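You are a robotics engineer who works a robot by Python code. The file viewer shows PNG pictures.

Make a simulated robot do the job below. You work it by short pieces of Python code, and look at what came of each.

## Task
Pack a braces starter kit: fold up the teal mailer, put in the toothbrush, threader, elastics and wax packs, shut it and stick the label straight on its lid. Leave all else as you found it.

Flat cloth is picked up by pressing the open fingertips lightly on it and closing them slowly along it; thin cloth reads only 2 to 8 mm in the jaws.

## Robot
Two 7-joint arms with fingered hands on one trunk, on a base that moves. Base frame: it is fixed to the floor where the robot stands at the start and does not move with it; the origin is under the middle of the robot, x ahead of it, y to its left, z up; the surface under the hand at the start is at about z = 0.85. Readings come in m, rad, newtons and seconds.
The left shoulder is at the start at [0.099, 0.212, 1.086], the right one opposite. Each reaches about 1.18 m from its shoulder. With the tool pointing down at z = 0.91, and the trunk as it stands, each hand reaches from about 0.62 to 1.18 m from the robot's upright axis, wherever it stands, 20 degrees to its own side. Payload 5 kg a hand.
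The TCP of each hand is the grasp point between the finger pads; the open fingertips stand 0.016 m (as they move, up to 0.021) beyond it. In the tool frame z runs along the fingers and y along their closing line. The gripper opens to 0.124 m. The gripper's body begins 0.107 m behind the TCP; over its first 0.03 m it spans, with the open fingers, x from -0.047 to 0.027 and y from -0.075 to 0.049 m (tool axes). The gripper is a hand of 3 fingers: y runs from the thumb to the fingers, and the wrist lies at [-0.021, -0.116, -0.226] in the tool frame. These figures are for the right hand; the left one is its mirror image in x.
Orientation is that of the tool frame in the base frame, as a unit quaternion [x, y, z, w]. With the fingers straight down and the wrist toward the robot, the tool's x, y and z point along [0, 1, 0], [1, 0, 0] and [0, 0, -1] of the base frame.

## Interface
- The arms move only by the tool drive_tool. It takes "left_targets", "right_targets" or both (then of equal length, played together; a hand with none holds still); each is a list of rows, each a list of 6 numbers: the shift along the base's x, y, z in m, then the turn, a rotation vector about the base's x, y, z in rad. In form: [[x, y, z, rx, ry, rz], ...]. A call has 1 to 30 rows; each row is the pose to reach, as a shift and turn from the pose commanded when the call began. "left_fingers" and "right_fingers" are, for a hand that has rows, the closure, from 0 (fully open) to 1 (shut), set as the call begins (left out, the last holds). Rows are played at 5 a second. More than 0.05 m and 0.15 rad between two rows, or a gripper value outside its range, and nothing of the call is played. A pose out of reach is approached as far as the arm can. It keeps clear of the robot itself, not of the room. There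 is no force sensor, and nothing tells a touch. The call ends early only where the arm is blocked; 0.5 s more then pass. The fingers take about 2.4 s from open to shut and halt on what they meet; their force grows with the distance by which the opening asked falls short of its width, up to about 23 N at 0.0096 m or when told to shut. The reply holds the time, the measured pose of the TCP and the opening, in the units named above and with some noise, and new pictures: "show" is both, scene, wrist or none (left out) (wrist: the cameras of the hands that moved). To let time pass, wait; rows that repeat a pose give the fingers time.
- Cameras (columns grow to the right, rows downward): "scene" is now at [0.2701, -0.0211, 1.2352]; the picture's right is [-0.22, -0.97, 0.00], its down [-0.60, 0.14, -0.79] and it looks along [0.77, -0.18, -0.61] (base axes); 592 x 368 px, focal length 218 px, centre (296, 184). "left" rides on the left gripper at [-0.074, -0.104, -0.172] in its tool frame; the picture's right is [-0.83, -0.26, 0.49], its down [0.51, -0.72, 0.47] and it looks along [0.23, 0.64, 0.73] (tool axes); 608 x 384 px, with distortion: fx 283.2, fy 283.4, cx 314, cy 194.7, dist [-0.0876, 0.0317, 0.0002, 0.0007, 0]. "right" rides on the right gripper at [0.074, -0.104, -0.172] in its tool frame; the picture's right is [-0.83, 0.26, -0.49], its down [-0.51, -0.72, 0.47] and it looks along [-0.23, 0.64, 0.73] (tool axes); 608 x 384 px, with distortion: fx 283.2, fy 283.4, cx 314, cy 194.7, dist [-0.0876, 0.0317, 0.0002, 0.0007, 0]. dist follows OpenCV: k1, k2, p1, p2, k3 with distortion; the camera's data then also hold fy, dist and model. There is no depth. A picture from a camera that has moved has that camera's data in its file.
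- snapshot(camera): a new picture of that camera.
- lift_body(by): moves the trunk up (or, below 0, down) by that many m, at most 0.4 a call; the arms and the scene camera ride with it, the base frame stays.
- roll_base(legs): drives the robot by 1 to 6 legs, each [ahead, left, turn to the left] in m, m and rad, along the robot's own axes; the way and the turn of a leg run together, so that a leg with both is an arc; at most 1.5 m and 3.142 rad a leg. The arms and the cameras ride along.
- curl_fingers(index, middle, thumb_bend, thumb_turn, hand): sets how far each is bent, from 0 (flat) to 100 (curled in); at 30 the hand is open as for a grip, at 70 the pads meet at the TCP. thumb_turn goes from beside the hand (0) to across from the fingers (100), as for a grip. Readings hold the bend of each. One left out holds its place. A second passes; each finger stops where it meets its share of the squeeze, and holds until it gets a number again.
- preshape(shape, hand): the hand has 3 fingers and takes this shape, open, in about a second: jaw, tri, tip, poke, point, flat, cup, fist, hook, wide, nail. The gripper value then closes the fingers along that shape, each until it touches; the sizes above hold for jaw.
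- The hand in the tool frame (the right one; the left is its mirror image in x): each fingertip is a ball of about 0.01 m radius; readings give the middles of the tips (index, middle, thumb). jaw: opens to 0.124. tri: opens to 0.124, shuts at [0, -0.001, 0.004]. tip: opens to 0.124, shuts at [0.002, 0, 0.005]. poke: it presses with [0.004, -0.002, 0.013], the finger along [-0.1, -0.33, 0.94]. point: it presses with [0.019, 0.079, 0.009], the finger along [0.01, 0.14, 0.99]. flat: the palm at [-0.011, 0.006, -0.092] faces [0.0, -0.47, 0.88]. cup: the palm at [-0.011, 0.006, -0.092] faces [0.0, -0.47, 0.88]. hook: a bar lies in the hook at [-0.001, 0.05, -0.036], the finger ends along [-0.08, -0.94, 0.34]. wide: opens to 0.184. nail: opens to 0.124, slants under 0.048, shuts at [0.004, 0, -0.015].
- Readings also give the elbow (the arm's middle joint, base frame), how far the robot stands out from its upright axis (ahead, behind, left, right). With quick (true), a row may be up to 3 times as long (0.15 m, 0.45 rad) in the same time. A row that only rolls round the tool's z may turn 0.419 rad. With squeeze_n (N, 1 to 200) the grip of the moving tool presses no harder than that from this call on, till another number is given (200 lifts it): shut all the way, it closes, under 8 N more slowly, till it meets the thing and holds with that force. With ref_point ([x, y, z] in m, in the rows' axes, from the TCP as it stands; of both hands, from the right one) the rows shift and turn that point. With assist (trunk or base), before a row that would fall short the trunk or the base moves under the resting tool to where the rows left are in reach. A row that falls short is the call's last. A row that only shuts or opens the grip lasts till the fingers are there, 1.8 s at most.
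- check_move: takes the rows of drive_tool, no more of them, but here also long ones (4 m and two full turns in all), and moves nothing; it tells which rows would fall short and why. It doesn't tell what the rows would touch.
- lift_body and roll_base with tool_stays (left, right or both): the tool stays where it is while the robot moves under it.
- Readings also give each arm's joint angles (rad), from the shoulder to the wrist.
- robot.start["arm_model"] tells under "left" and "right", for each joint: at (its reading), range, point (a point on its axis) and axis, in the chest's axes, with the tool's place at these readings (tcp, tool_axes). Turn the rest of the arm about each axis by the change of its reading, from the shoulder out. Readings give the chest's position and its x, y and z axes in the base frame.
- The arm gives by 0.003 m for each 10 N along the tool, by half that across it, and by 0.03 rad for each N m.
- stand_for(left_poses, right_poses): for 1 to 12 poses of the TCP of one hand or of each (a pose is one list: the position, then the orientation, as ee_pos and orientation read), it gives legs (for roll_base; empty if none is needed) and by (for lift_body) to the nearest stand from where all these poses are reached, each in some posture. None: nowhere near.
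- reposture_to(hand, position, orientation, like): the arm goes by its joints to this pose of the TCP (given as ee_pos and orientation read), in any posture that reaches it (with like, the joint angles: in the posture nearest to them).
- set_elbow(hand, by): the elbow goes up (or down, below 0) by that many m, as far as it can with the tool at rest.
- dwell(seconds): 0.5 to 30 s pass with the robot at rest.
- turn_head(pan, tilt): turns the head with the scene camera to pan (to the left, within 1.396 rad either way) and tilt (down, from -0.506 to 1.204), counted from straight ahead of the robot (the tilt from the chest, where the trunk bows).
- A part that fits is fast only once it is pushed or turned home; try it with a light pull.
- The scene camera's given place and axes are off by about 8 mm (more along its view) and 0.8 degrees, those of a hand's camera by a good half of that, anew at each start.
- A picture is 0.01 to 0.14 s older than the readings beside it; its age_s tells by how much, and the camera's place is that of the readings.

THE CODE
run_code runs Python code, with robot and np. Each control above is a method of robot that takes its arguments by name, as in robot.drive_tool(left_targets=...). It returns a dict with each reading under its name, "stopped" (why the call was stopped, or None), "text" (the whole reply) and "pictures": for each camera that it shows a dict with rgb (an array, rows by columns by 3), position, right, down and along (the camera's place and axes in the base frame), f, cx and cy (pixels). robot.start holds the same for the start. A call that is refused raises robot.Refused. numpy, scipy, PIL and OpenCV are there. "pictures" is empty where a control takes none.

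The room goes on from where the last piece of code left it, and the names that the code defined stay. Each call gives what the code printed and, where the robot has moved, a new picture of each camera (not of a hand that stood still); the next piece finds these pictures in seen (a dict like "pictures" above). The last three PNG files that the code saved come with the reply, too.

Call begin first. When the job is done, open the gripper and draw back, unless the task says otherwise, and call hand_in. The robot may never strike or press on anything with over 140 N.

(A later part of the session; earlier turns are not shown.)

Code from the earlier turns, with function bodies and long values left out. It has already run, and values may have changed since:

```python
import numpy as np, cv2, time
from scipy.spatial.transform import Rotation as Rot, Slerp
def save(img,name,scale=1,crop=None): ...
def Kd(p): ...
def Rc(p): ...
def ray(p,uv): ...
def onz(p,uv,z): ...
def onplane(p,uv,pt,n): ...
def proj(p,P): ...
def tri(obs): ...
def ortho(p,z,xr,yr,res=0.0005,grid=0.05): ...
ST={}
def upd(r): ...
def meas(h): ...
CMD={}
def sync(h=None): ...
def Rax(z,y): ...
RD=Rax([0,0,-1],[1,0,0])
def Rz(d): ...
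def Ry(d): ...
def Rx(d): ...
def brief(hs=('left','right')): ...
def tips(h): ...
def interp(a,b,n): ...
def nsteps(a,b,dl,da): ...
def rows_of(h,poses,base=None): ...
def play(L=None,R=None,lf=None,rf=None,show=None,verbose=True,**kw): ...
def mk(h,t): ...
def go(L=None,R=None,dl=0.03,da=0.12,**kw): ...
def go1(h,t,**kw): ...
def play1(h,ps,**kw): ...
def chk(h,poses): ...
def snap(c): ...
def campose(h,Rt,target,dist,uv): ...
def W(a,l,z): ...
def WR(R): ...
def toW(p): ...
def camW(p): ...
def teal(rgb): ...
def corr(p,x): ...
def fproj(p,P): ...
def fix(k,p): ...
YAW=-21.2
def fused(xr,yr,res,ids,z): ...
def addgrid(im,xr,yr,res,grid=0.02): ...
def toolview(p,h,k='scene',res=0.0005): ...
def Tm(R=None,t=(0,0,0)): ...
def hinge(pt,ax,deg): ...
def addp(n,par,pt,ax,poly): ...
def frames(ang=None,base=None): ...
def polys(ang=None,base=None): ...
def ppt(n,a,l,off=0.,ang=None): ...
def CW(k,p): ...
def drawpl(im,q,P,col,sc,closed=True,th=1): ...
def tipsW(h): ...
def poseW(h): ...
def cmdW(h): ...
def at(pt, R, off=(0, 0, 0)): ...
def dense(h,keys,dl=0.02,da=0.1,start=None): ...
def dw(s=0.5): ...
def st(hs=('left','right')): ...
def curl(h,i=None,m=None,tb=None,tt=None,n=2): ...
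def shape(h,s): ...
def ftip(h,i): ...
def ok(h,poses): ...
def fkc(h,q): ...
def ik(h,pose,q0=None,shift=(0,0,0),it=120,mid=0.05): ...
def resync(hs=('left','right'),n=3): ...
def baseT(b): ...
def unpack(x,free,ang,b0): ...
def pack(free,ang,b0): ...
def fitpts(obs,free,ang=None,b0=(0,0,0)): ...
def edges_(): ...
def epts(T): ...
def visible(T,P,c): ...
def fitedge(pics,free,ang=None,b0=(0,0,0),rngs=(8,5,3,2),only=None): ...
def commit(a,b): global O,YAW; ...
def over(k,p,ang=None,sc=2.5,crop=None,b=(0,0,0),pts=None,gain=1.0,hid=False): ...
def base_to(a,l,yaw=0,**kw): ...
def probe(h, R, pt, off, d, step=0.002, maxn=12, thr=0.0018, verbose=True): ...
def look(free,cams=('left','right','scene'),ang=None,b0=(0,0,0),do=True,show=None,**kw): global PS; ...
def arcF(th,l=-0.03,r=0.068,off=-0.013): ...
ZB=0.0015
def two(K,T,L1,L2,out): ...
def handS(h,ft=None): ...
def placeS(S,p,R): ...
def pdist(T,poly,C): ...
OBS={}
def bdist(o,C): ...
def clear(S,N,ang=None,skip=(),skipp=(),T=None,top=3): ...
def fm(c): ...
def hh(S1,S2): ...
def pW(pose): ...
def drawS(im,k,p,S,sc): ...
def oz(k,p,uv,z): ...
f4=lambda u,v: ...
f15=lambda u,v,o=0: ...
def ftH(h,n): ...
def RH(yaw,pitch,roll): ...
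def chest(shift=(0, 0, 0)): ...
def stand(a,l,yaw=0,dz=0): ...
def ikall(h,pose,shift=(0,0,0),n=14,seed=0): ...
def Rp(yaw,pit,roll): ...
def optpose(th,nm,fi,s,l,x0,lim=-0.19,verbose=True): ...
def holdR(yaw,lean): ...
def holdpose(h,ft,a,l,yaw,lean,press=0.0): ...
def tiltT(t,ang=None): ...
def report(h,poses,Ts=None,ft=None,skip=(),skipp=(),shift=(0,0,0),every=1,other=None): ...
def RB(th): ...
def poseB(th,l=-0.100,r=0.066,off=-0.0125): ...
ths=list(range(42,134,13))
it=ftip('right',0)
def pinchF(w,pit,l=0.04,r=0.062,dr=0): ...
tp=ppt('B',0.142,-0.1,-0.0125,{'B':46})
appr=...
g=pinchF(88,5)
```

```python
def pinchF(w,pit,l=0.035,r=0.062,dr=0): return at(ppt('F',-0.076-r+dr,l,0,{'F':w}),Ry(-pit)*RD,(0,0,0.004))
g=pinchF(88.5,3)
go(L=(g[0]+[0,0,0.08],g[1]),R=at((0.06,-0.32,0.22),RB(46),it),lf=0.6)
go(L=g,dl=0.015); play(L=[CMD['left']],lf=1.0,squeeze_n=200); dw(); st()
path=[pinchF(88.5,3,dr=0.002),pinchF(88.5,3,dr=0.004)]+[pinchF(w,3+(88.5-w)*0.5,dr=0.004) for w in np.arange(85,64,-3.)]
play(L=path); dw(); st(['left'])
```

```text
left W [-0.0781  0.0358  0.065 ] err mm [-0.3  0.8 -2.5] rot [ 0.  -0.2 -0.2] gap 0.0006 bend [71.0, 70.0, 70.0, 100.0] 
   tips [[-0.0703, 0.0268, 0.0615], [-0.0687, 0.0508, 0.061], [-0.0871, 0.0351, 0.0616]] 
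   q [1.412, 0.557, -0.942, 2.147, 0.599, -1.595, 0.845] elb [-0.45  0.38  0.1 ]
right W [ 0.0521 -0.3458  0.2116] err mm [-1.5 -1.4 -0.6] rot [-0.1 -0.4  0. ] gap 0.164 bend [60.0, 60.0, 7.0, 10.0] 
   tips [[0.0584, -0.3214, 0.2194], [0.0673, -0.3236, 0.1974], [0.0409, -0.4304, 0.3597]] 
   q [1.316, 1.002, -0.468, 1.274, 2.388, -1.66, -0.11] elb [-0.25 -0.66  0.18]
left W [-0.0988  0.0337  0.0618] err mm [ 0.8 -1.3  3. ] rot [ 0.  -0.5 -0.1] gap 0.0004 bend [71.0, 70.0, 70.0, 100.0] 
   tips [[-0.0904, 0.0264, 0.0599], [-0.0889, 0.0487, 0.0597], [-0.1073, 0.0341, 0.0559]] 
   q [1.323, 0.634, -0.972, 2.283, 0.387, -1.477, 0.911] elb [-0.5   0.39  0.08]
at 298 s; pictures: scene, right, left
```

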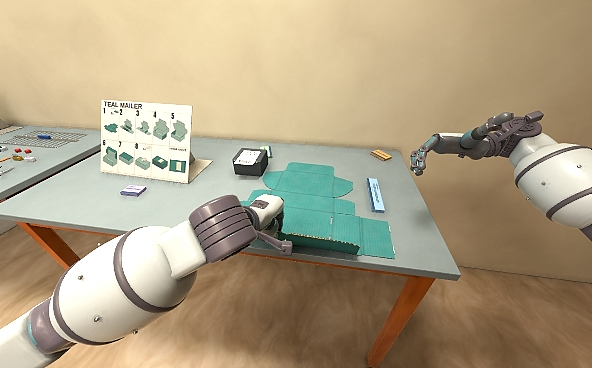

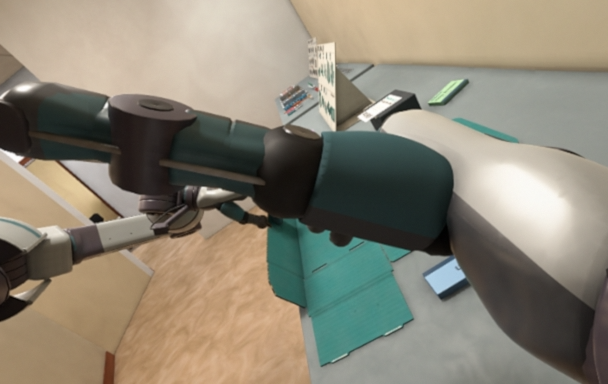

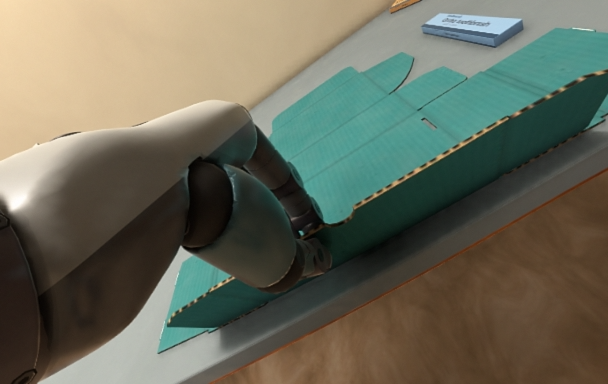

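```python
def baseT(b):
    T=Tm(Rz(b[2]),(b[0],b[1],ZB))
    return T@hinge((-0.076,0),(0,-1,0),b[3]) if len(b)>3 else T
BI={'a':(0,1000),'l':(1,1000),'yaw':(2,1),'tilt':(3,1)}
def unpack(x,free,ang,b0):
    a=dict(ang); b=list(b0)+[0]*(4-len(b0))
    for n,v in zip(free,x):
        if n in BI: b[BI[n][0]]=v/BI[n][1]
        else: a[n]=v
    return a,b
def pack(free,ang,b0):
    b0=list(b0)+[0]*(4-len(b0)); return np.array([b0[BI[n][0]]*BI[n][1] if n in BI else ang[n] for n in free],float)
a,b=look(['a','l','yaw','F','tilt','B'],ang={'F':68},do=False,show=['left','right'])
```

```text
edgefit {'a': -2.4, 'l': -0.6, 'yaw': 0.5, 'F': 69.6, 'tilt': 0.4, 'B': -0.6} n 886 med 0.22
at 298 s; pictures: a.png, b.png
```

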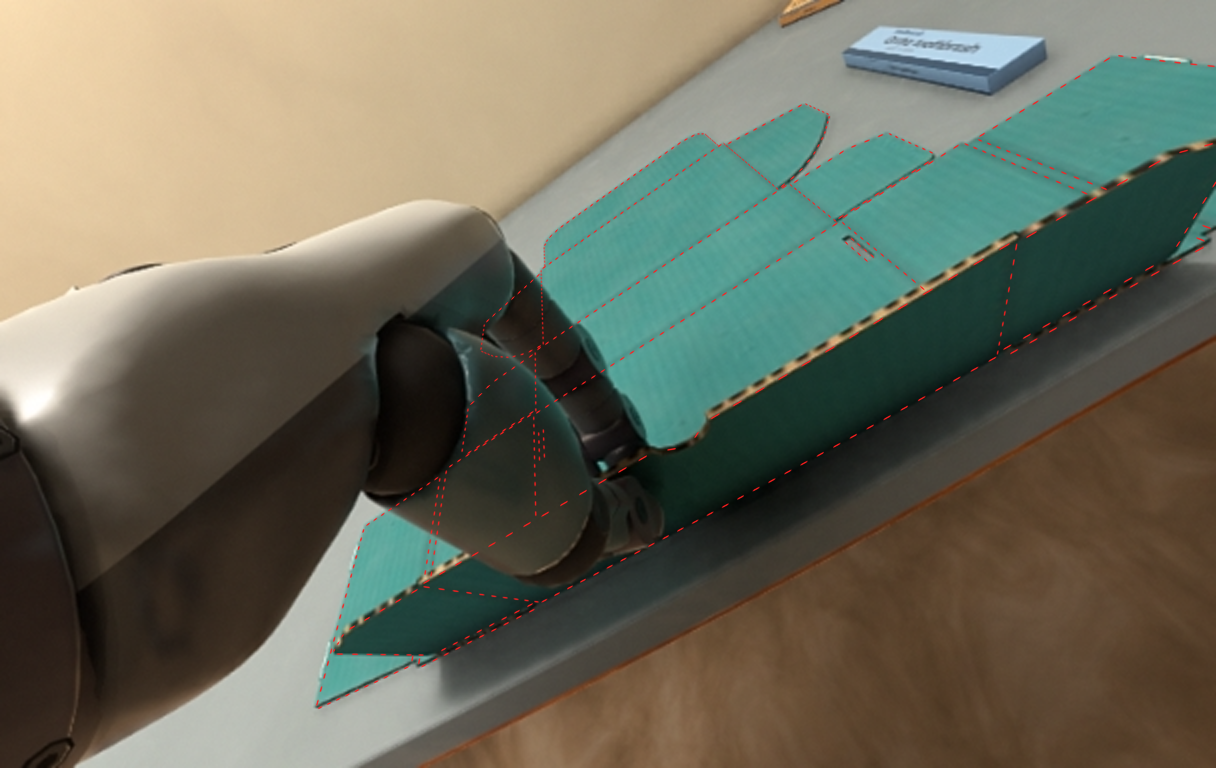

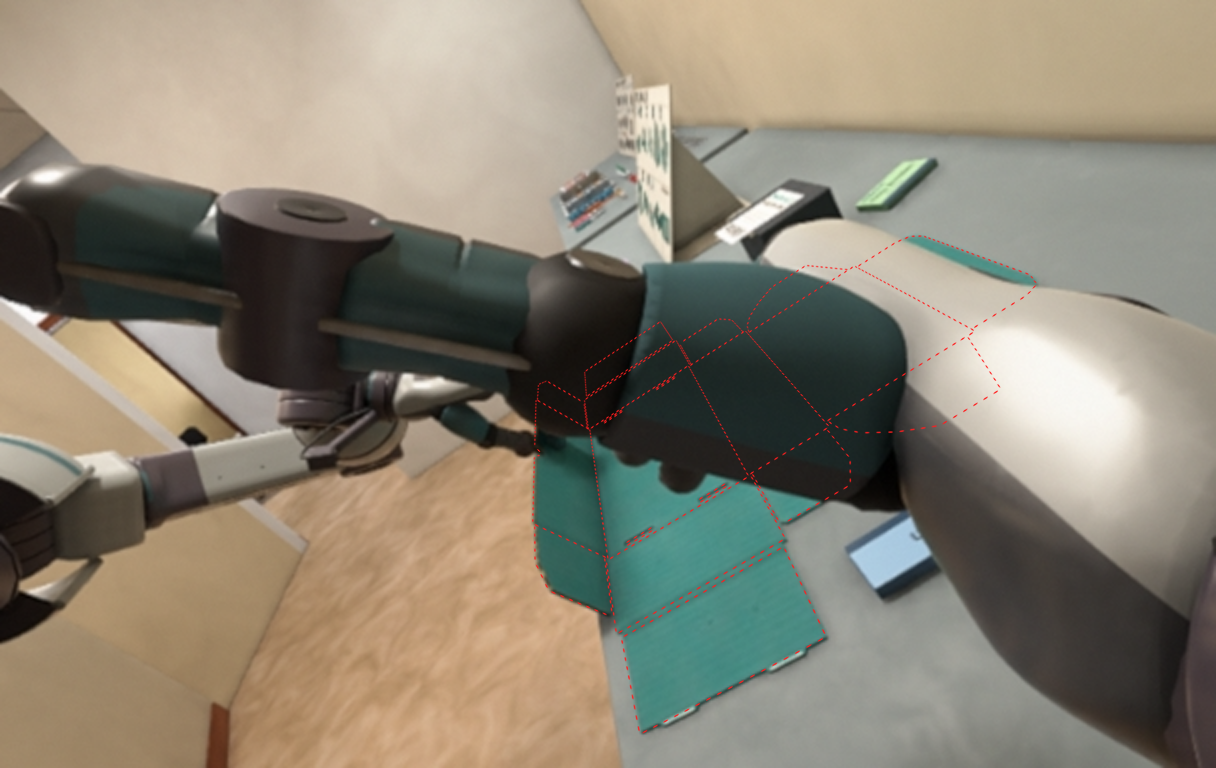

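```python
path=[pinchF(w,3+(88.5-w)*0.5,dr=0.002) for w in np.arange(70,92,3.)]+[pinchF(90,3,dr=0)]
play(L=path); dw(); st(['left'])
a,b=look(['a','l','yaw','F'],ang={'F':89},cams=('left','scene'))
# table edge in W
c,ty,hs=OBS['table']; e=[toW(c+Rz(ty).apply([-0.35,y,0.015])) for y in(-0.72,-0.3,0)]; print(e)
def noseup(t,zb=None):
    # back crease kept above a=0.076, far edge on the table
    return frames({'B':0},Tm(None,(0,0,ZB+0.311*np.sin(np.radians(t))))@hinge((0.076,0),(0,1,0),t))
for t in(35,30,25): report('right',[appr[2],appr[3],poseB(46)],noseup(t))
for t,zb in((20,0.12),(10,0.10),(0,0.08),(-10,0.05)):
    T=frames({'B':0},Tm(None,(0,0,zb))@hinge((0.076,0),(0,1,0),t)); report('right',[poseB(46)],T)
```

```text
left W [-0.0766  0.0341  0.0665] err mm [-0.4 -0.9 -1. ] rot [0.3 0.2 0.2] gap 0.0003 bend [70.0, 70.0, 70.0, 100.0] 
   tips [[-0.0682, 0.0235, 0.0629], [-0.0681, 0.0495, 0.0635], [-0.0853, 0.0334, 0.0628]] 
   q [1.421, 0.55, -0.946, 2.138, 0.602, -1.606, 0.848] elb [-0.45  0.37  0.1 ]
edgefit {'a': -2.0, 'l': -1.6, 'yaw': 0.5, 'F': 90.1} n 791 med 0.21
O [ 0.6891 -0.1154  0.85  ] YAW -14.16 {'F': 90.1}
[array([-0.083 , -0.4442,  0.    ]), array([-0.1022, -0.0247,  0.    ]), array([-0.116,  0.275,  0.   ])]
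0 ik 0.000 mg 0.35 [ 1.4  0.7 -0.6  0.9  2.2 -1.7 -0.3] tb/midT:21 dR/idx:27 table/midT:31 
1 ik 0.000 mg 0.41 [ 1.4  0.6 -0.6  0.9  2.2 -1.6 -0.3] dR/idx:-3 table/midT:13 tb/palm:28 
2 ik 0.000 mg 0.46 [ 1.4  0.6 -0.6  0.9  2.1 -1.5 -0.3] dR/palm:-17 table/midT:8 eBR/thb:10 
0 ik 0.000 mg 0.35 [ 1.4  0.7 -0.6  0.9  2.2 -1.7 -0.3] tb/midT:21 dR/mid:24 table/midT:31 
1 ik 0.000 mg 0.41 [ 1.4  0.6 -0.6  0.9  2.2 -1.6 -0.3] dR/idx:-5 table/midT:13 tb/palm:28 
2 ik 0.000 mg 0.46 [ 1.4  0.6 -0.6  0.9  2.1 -1.5 -0.3] dR/palm:-12 lid/idx:6 table/midT:8 
0 ik 0.000 mg 0.35 [ 1.4  0.7 -0.6  0.9  2.2 -1.7 -0.3] tb/midT:21 dR/mid:22 eBR/idx:29 
1 ik 0.000 mg 0.41 [ 1.4  0.6 -0.6  0.9  2.2 -1.6 -0.3] dR/idx:-5 table/midT:13 tb/palm:28 
2 ik 0.000 mg 0.46 [ 1.4  0.6 -0.6  0.9  2.1 -1.5 -0.3] dR/palm:-17 lid/idx:0 table/midT:8 
0 ik 0.000 mg 0.46 [ 1.4  0.6 -0.6  0.9  2.1 -1.5 -0.3] dR/palm:-15 lid/idx:-0 table/midT:8 
0 ik 0.000 mg 0.46 [ 1.4  0.6 -0.6  0.9  2.1 -1.5 -0.3] dR/idx:-13 lid/idx:1 table/midT:8 
0 ik 0.000 mg 0.46 [ 1.4  0.6 -0.6  0.9  2.1 -1.5 -0.3] dR/palm:-14 lid/idx:1 table/midT:8 
0 ik 0.000 mg 0.46 [ 1.4  0.6 -0.6  0.9  2.1 -1.5 -0.3] dR/idx:-12 lid/idx:-8 B/idx:-2
at 301 s; pictures: scene, left
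```

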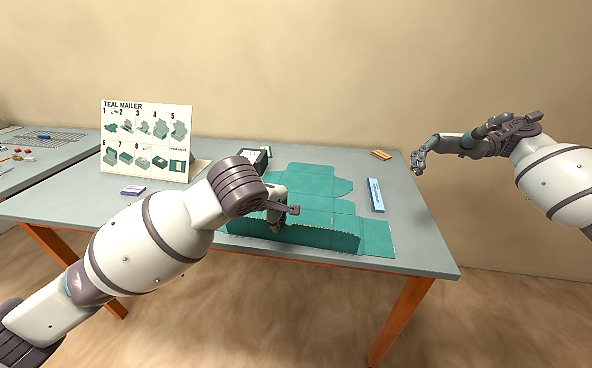

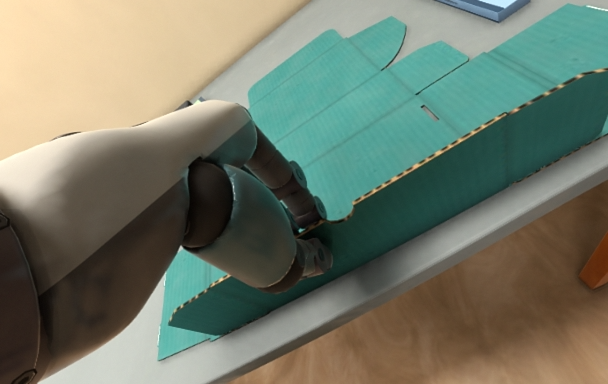

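```python
def base_by(da,dl,**kw):
    h=ST['robot x, y, heading'][2]; d=Rot.from_euler('z',-h).apply(Rz(YAW).apply([da,dl,0]))
    r=upd(robot.roll_base(legs=[[float(d[0]),float(d[1]),0.]],**kw))
    if r['stopped']: print('STOP',r['stopped'])
    dw(0.5); x,y,h=ST['robot x, y, heading']; print('base',toW([x,y,0.85]),np.degrees(h)-YAW)
old=CMD['left']; base_by(-0.09,0,tool_stays='left'); resync(['right']); st(['left'])
resync(['left'])
p,R=cmdW('left')
tgt=at(Rz(2.6).apply(p)+[-0.078,-0.012,0.001],Rz(2.6)*R); print(ok('left',[tgt]))
go(L=tgt,dl=0.008); dw(); st(['left'])
a,b=look(['a','l','yaw','F'],b0=(-0.078,-0.012,2.6),cams=('left','scene'),show=['left'])
e=[toW(c+Rz(ty).apply([-0.35,y,0.015])) for y in(-0.72,-0.3,0)]; print(e)
```

```text
base [-0.8061 -0.1643  0.    ] 17.828153234146214
left W [-0.0729  0.0357  0.0653] err mm [ 1.  -1.6 -2.2] rot [ 0.2 -0.2  0. ] gap 0.0003 bend [70.0, 70.0, 70.0, 100.0] 
   tips [[-0.0646, 0.0249, 0.0617], [-0.0642, 0.0509, 0.0623], [-0.0815, 0.0351, 0.0615]] 
   q [1.489, 0.452, -0.958, 1.897, 0.602, -1.511, 0.757] elb [-0.49  0.35  0.11]
every row is in reach
left W [-0.1514  0.021   0.0662] err mm [ 1.   0.8 -0.1] rot [0.1 0.  0.2] gap 0.0003 bend [71.0, 70.0, 70.0, 100.0] 
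   tips [[-0.1433, 0.0135, 0.0634], [-0.1435, 0.0367, 0.0632], [-0.1611, 0.0209, 0.0626]] 
   q [1.431, 0.501, -0.963, 2.114, 0.557, -1.641, 0.892] elb [-0.52  0.36  0.09]
edgefit {'a': -74.0, 'l': -8.7, 'yaw': 3.4, 'F': 89.5} n 771 med 0.21
O [ 0.6152 -0.1058  0.85  ] YAW -10.81 {'F': 89.5}
[array([-0.0345, -0.4342,  0.    ]), array([-0.0292, -0.0143,  0.    ]), array([-0.0253,  0.2857,  0.    ])]
at 310 s; pictures: scene, right, left, a.png
```

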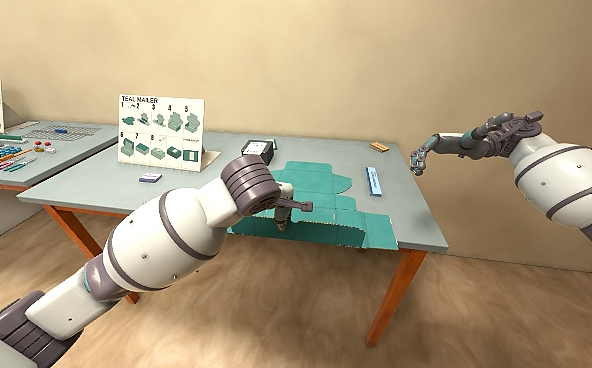

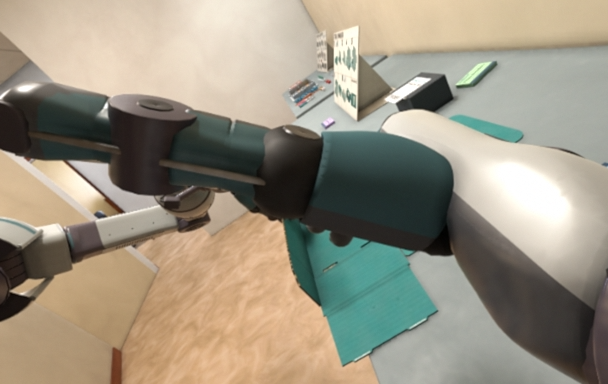

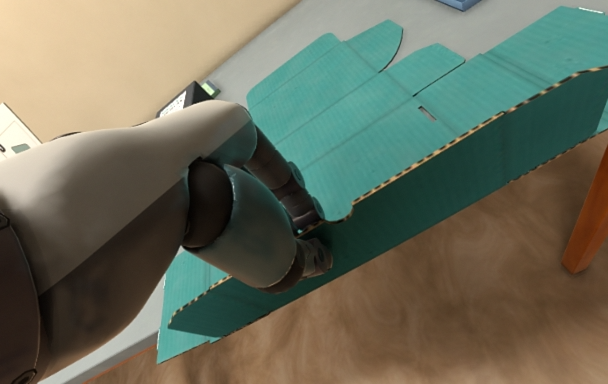

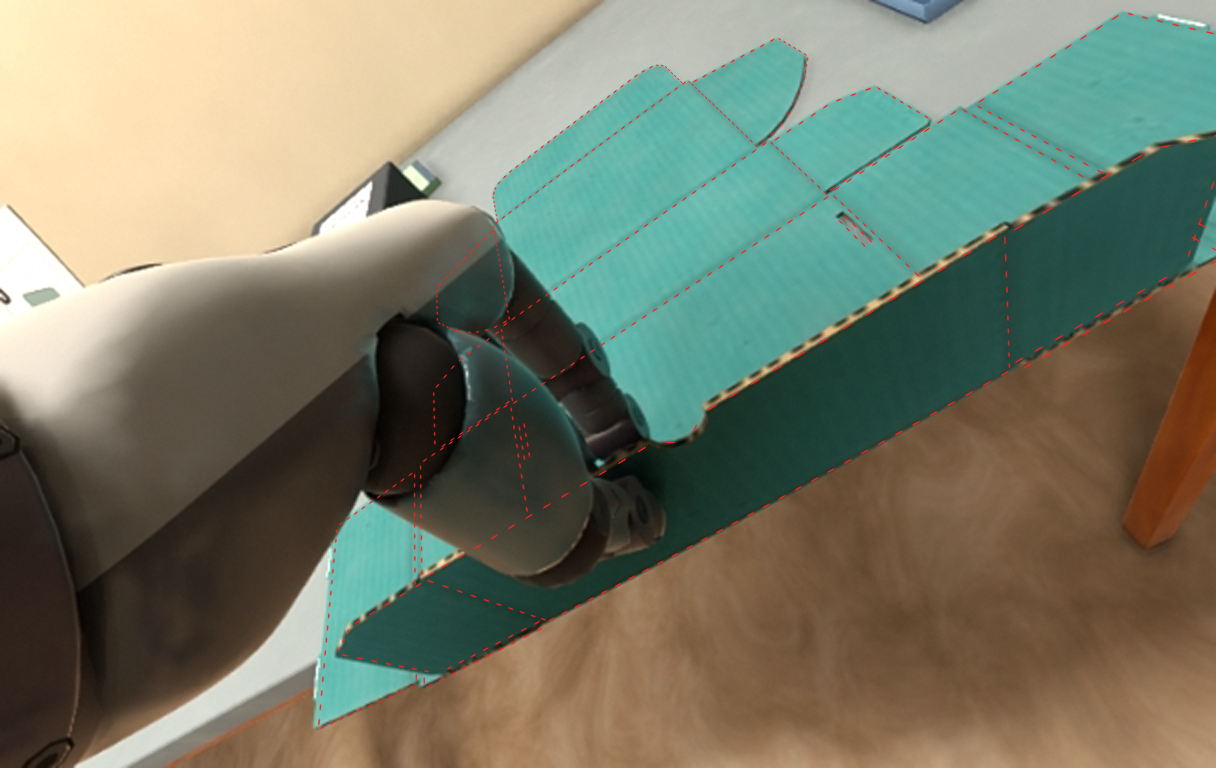

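```python
p0,R0=cmdW('left'); pin0=p0+R0.apply([0,0,0.004]); piv=np.array([-0.029,0,0])
def rock(t,da=0): return at(piv+Ry(-t).apply(pin0-piv)+[da,0,0],Ry(-0.6*t)*R0,(0,0,0.004))
print(ok('left',[rock(t) for t in(10,20,30,34)]))
play(L=[rock(t) for t in np.arange(2.5,21,2.5)]); dw(); st(['left'])
def baseT(b):
    T=Tm(Rz(b[2]),(b[0],b[1],ZB))
    return T@hinge((PIV,0),(0,-1,0),b[3]) if len(b)>3 else T
PIV=-0.029
a,b=look(['a','l','yaw','F','tilt','B','lid'],ang={'F':88,'B':-7,'lid':-3},b0=(0,0,0,20),do=False,cams=('left','scene'),show=['left','scene'],rngs=(14,8,5,3,2))
```

```text
every row is in reach
left W [-0.0963  0.0326  0.0474] err mm [-0.4 -0.9  1.2] rot [-0.2  0.2  0.1] gap 0.0003 bend [71.0, 71.0, 70.0, 100.0] 
   tips [[-0.0886, 0.0247, 0.0451], [-0.0871, 0.0478, 0.0463], [-0.1051, 0.033, 0.0418]] 
   q [1.318, 0.572, -1.012, 2.246, 0.295, -1.511, 0.956] elb [-0.47  0.42  0.07]
edgefit {'a': -6.2, 'l': -2.0, 'yaw': 0.4, 'F': 89.5, 'tilt': 17.7, 'B': -3.3, 'lid': -1.2} n 852 med 0.23
at 312 s; pictures: scene, left, a.png, b.png
```

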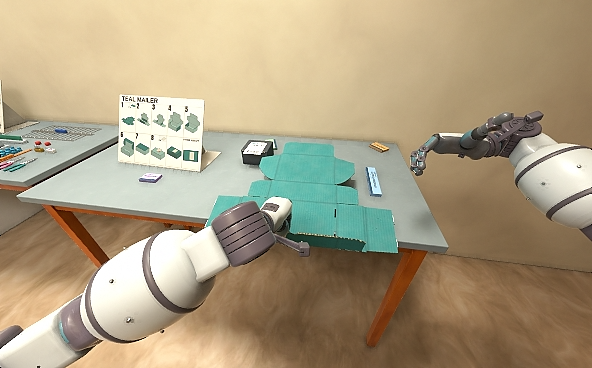

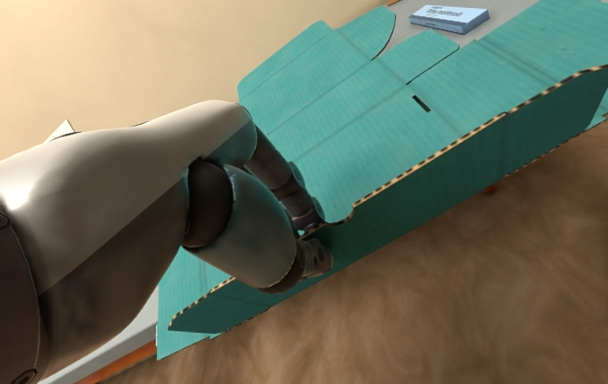

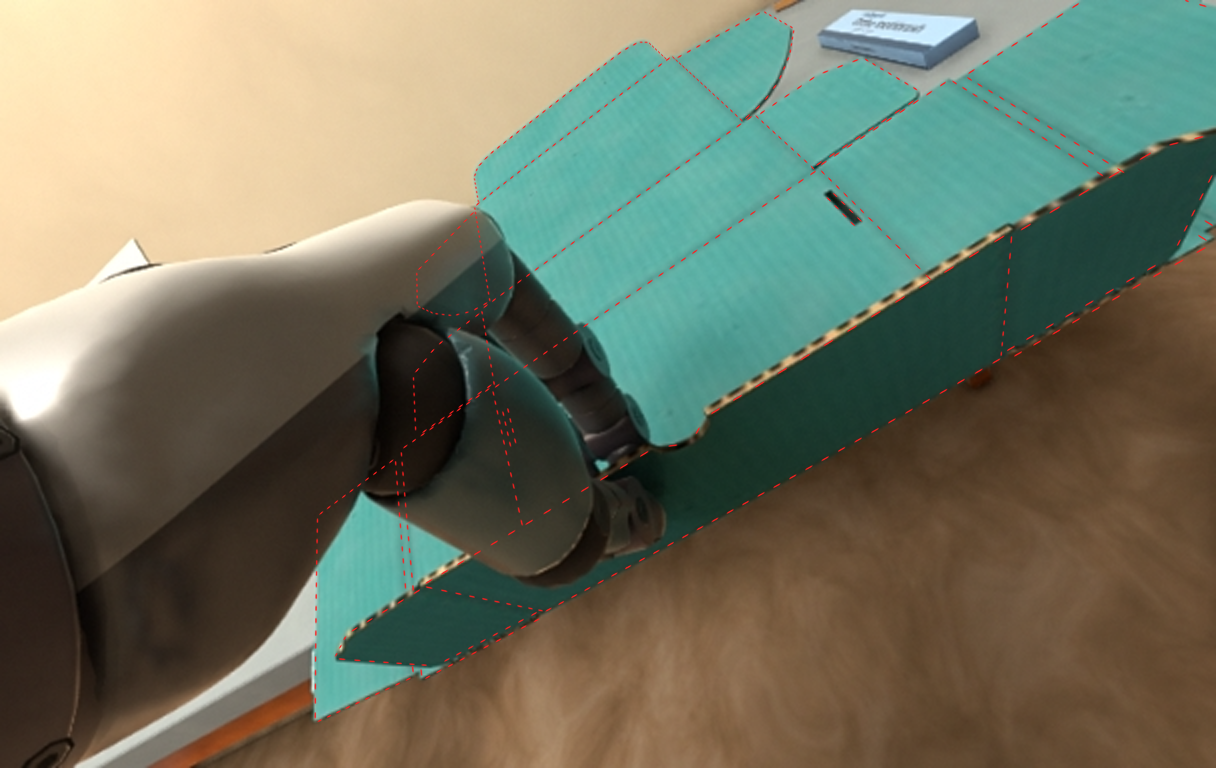

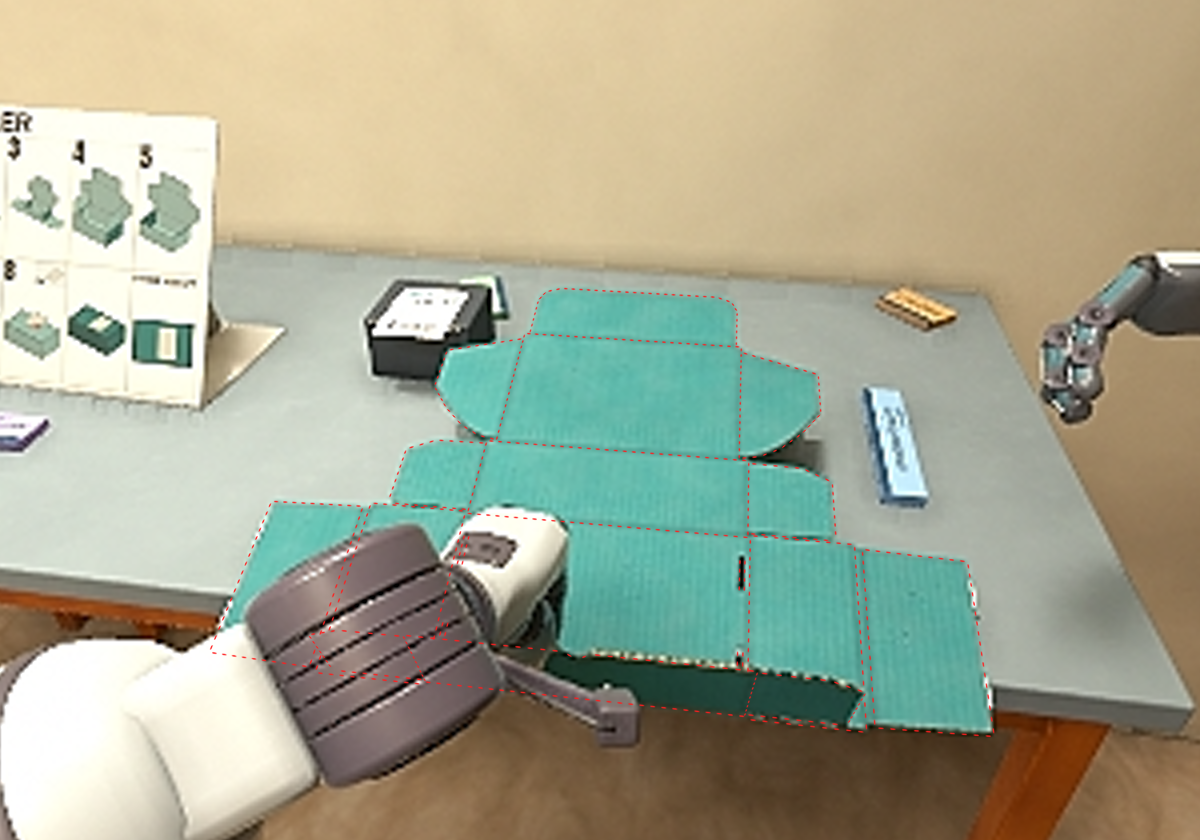

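```python
play(L=[rock(t,da=0.0002*(t-20)) for t in np.arange(22.5,34,2.5)]); dw(); st(['left'])
a,b=look(['a','l','yaw','F','tilt','B','lid'],ang=a,b0=(b[0],b[1],b[2],30),do=False,cams=('left','scene'),show=['scene'],rngs=(14,8,5,3,2))
Tt=frames(a,baseT(b))
tp=ppt('B',0.142,-0.1,-0.0125,{'B':46})
appr=[at((0.10,-0.29,0.20),RB(46),it),at((tp[0],-0.235,0.10),RB(46),it),at((tp[0],-0.215,0.064),RB(46),it),at((tp[0],-0.16,0.046),RB(46),it),poseB(46)]
report('right',appr,Tt); print(ok('right',appr)); print(toW(OBS['tb'][0]))
```

```text
left W [-0.1021  0.0339  0.0318] err mm [-0.6  0.3  1. ] rot [ 0.   0.4 -0.2] gap 0.0003 bend [71.0, 71.0, 70.0, 100.0] 
   tips [[-0.0942, 0.0259, 0.0305], [-0.0935, 0.0487, 0.031], [-0.1101, 0.0343, 0.0252]] 
   q [1.246, 0.616, -1.058, 2.285, 0.105, -1.401, 1.004] elb [-0.5   0.42  0.05]
edgefit {'a': -10.3, 'l': -2.0, 'yaw': -0.2, 'F': 93.4, 'tilt': 30.3, 'B': -3.1, 'lid': -0.2} n 895 med 0.23
0 ik 0.000 mg 0.26 [ 1.7  0.9 -1.   0.9  2.5 -1.7 -0.3] dR/mid:118 eBR/midT:125 IR/midT:129 
1 ik 0.000 mg 0.27 [ 1.7  0.7 -1.1  0.6  2.5 -1.7 -0.5] eBR/idxT:38 dR/idx:39 tb/midT:49 
2 ik 0.000 mg 0.28 [ 1.7  0.7 -1.1  0.6  2.5 -1.7 -0.6] tb/midT:21 eBR/idxT:25 table/midT:31 
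3 ik 0.000 mg 0.35 [ 1.7  0.6 -1.1  0.6  2.5 -1.6 -0.5] table/midT:13 tb/palm:29 dR/idx:31 
4 ik 0.000 mg 0.36 [ 1.7  0.6 -1.1  0.6  2.5 -1.6 -0.5] table/midT:8 dR/thb:13 tb/wrist:19 
every row is in reach
[ 0.2511 -0.2621  0.01  ]
at 314 s; pictures: scene, left, b.png
```

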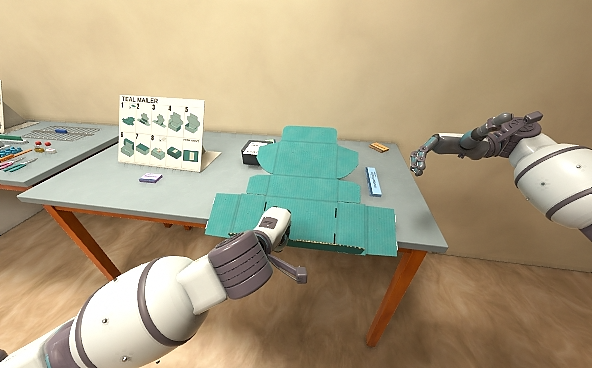

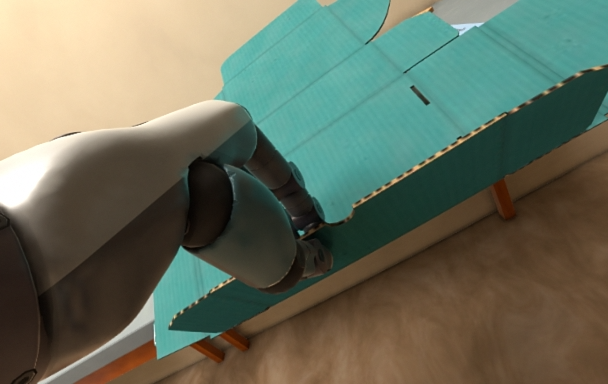

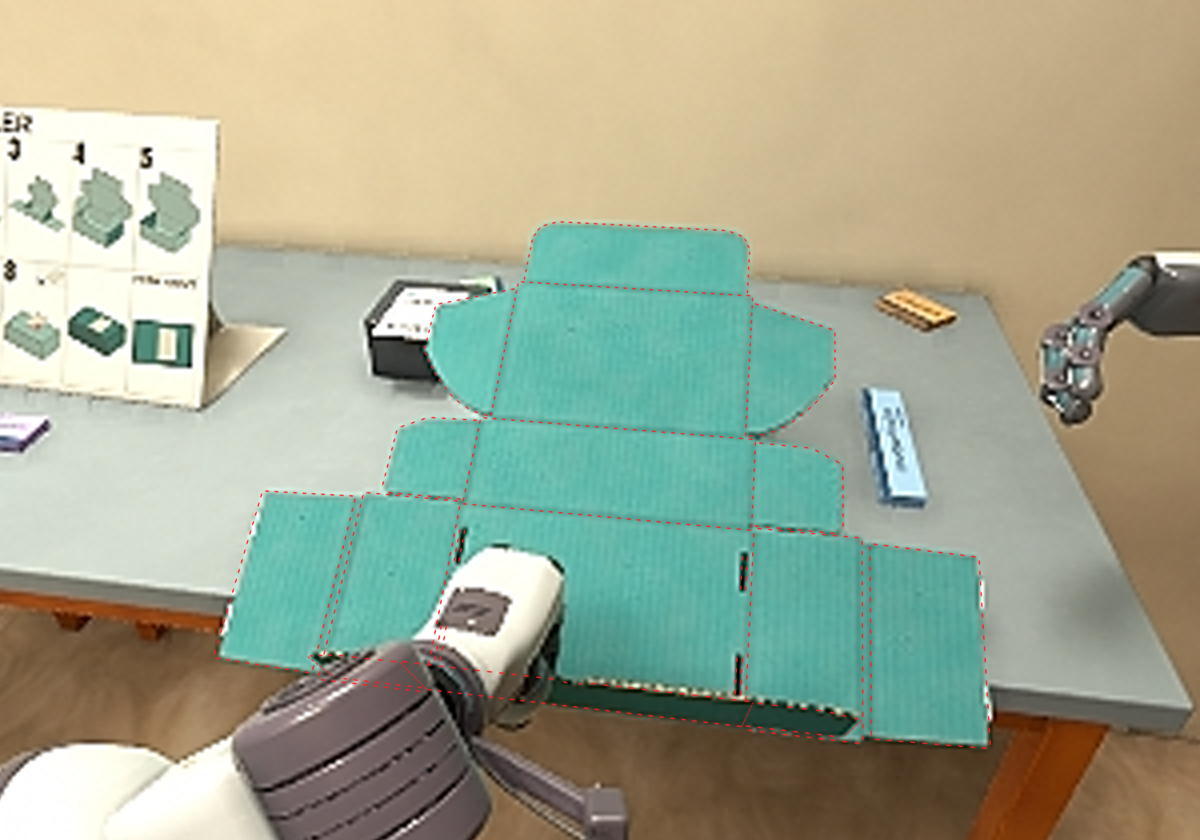

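```python
play(R=dense('right',appr[:2],dl=0.025)); st(['right'])
def armS(h):
    p,R=poseW(h); w=p+R.apply([-0.021 if h=='right' else 0.021,-0.116,-0.226]); e=toW(ST[h+'_elbow'])
    return np.array([np.r_[w+(e-w)*t,0.06] for t in(0.25,0.4,0.55,0.7,0.85,1)])
def now(h,T=None,**kw):
    S,N=handS(h); SS=np.vstack([placeS(S,*poseW(h)),armS(h)]); print(h,fm(clear(SS,np.r_[N,['arm']*6],T=T,top=4,**kw)))
now('right',Tt)
```

```text
right W [ 0.1254 -0.259   0.0918] err mm [ 0.9  0.4 -0.4] rot [0.2 0.2 0.3] gap 0.1635 bend [60.0, 60.0, 6.0, 10.0] 
   tips [[0.1316, -0.2346, 0.0996], [0.1403, -0.2367, 0.0776], [0.1161, -0.3445, 0.2398]] 
   q [1.585, 0.628, -0.63, 0.62, 2.145, -1.847, -0.417] elb [-0.19 -0.46  0.17]
right eBR/idxT:38 dR/idx:39 tb/midT:48 table/midT:67
at 317 s; pictures: scene, right
```

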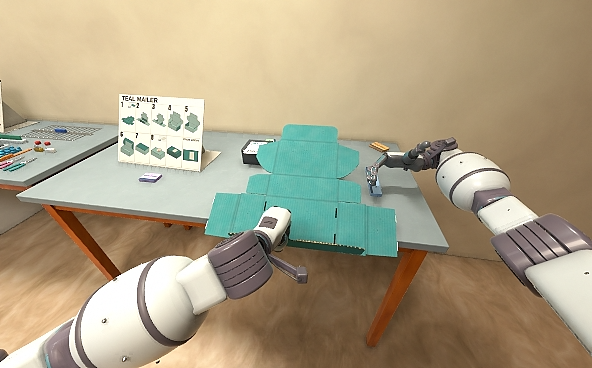

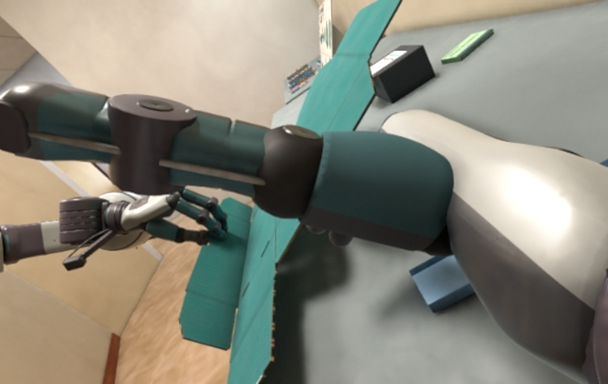

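```python
appr[2]=at((tp[0]-0.004,-0.215,0.066),RB(46),it); appr[3]=at((tp[0]-0.005,-0.16,0.05),RB(46),it); appr[4]=at(ppt('B',0.142,-0.098,-0.0125,{'B':48})+[-0.004,0,0],RB(48),it)
play(R=dense('right',appr[2:],dl=0.012)); st(['right']); now('right',Tt)
a,b=look(['a','l','yaw','F','tilt','B','lid'],ang=a,b0=b,do=False,cams=('left','scene'))
```

```text
right W [ 0.1187 -0.1225  0.0378] err mm [-0.4 -0.2  3.4] rot [-0.1  0.2  0.1] gap 0.1636 bend [60.0, 60.0, 6.0, 10.0] 
   tips [[0.1251, -0.0981, 0.0455], [0.1338, -0.1004, 0.0235], [0.1087, -0.2073, 0.1862]] 
   q [1.515, 0.497, -0.639, 0.703, 2.098, -1.662, -0.393] elb [-0.19 -0.41  0.14]
right dR/thb:12 table/midT:13 tb/wrist:24 B/idxT:30
edgefit {'a': -12.8, 'l': -2.5, 'yaw': -0.2, 'F': 93.3, 'tilt': 30.2, 'B': -1.9, 'lid': -1.3} n 867 med 0.24
at 320 s; pictures: scene, right
```

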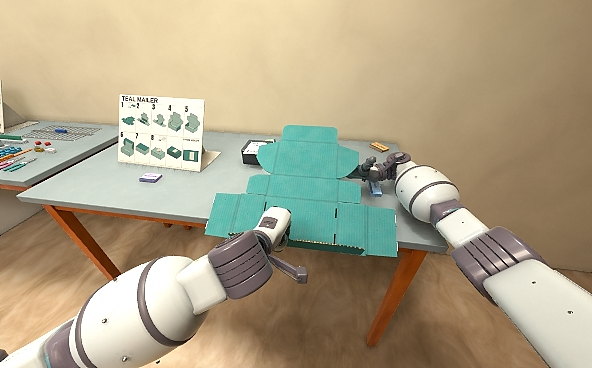

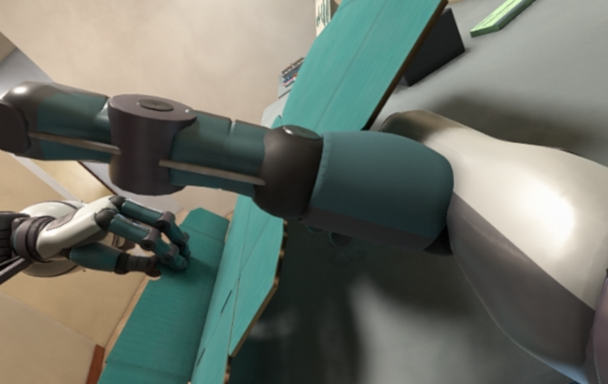

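```python
dw(1); st(['right'])
sc=snap('scene'); im=cv2.resize(sc['rgb'],None,fx=6,fy=6,interpolation=cv2.INTER_CUBIC)
im2=drawS(im.copy(),'scene',sc,np.vstack([placeS(handS('right')[0],*poseW('right')),armS('right')]),6)
save(np.hstack([im[120*6:270*6,330*6:480*6],im2[120*6:270*6,330*6:480*6]]),'a.png')
pl=snap('left'); save(pl['rgb'],'b.png',3,(300,0,608,200))
```

```text
right W [ 0.1187 -0.1226  0.0377] err mm [-0.4 -0.3  3.3] rot [-0.1  0.1 -0.1] gap 0.1636 bend [60.0, 60.0, 6.0, 10.0] 
   tips [[0.1251, -0.0983, 0.0454], [0.1339, -0.1005, 0.0234], [0.1082, -0.2075, 0.186]] 
   q [1.515, 0.497, -0.639, 0.703, 2.098, -1.662, -0.393] elb [-0.19 -0.41  0.14]
at 321 s; pictures: scene, a.png, b.png
```

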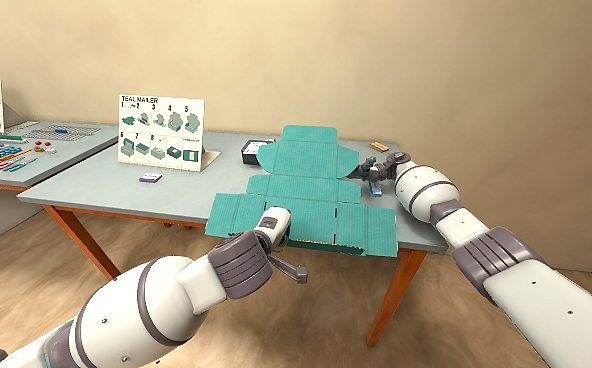

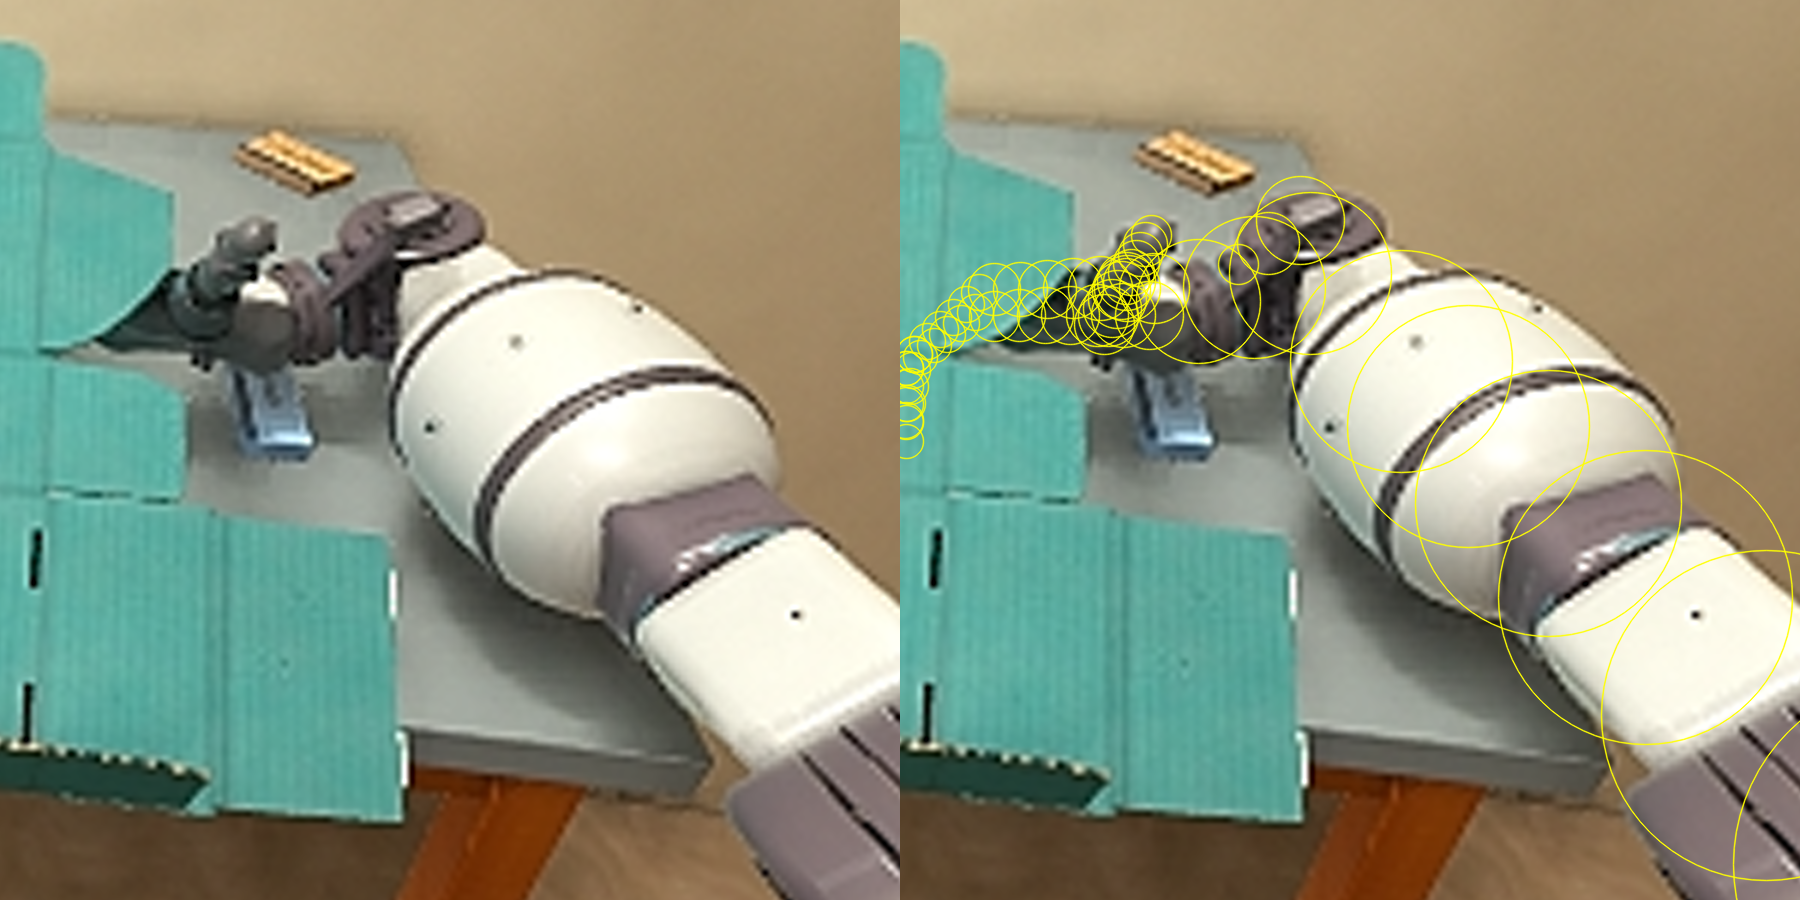

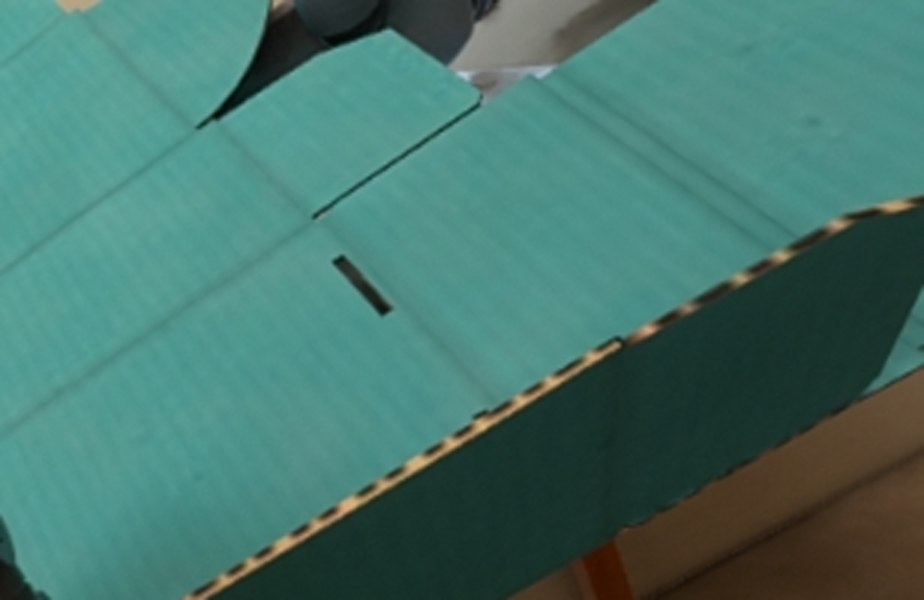

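```python
h6b=r'''
_hs=handS
def handS(h,ft=None):
    S,N=_hs(h,ft); s=1 if h=='right' else -1
    return np.vstack([S,[s*-0.018,-0.05,-0.138,0.027],[s*-0.05,-0.116,-0.226,0.04],[s*0.008,-0.116,-0.226,0.04]]),np.r_[N,['palm','wrist','wrist']]
def armW(w,e): return np.array([np.r_[w+(e-w)*t,r] for t,r in((0.2,0.055),(0.33,0.08),(0.45,0.078),(0.62,0.055),(0.82,0.05),(1,0.06))])
def armS(h):
    p,R=poseW(h); return armW(p+R.apply([-0.021 if h=='right' else 0.021,-0.116,-0.226]),toW(ST[h+'_elbow']))
def report(h,poses,Ts=None,ft=None,skip=(),skipp=(),shift=(0,0,0),every=1,other=None):
    S,N=handS(h,ft); q=None
    for i,ps in enumerate(poses):
        q,e,mg,pts=ik(h,ps,q,shift)
        if i%every and i<len(poses)-1: continue
        SS=np.vstack([placeS(S,*pW(ps)),armW(pts[5],pts[3])]); NN=np.r_[N,['arm']*6]
        T=Ts[i] if isinstance(Ts,list) else Ts
        print(i,'ik %.3f mg %.2f'%(e,mg),q.round(1),fm(clear(SS,NN,None,skip,skipp,T=T)),'' if other is None else 'hh %.0f'%(1000*hh(SS,other)))
'''
exec(h6b); open('h6b.py','w').write(h6b)
print(armS('right')); now('right',Tt)
p,R=cmdW('right'); tpn=p+R.apply(it)
def RB(th): return Rx(-np.interp(th,[48,75],[5,0]))*Rp(np.interp(th,[40,60,90,133],[73,72,82,88]),np.interp(th,[40,60,90,133],[14,15,18,18]),np.interp(th,[40,60,90,133],[-66,-66,-62,-48]))
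go(R=at(tpn+[0,0,0.002],RB(48),it),da=0.03); dw(); st(['right']); now('right',Tt)
```

```text
[[ 0.1551 -0.3532  0.1047  0.055 ]
 [ 0.0986 -0.3631  0.1103  0.08  ]
 [ 0.0464 -0.3723  0.1154  0.078 ]
 [-0.0275 -0.3853  0.1228  0.055 ]
 [-0.1144 -0.4005  0.1314  0.05  ]
 [-0.1927 -0.4143  0.1392  0.06  ]]
right dR/thb:13 table/midT:13 IR/arm:21 tb/palm:24
right W [ 0.1179 -0.1228  0.0388] err mm [-1.1  0.2  0.3] rot [-0.1 -0.   0.2] gap 0.1653 bend [60.0, 60.0, 3.0, 11.0] 
   tips [[0.1242, -0.0978, 0.0444], [0.133, -0.1019, 0.0227], [0.1081, -0.1952, 0.1938]] 
   q [1.534, 0.524, -0.707, 0.745, 2.08, -1.635, -0.346] elb [-0.19 -0.42  0.15]
right dR/thb:4 table/midT:12 lid/idx:28 IR/arm:30
at 322 s; pictures: scene, right
```

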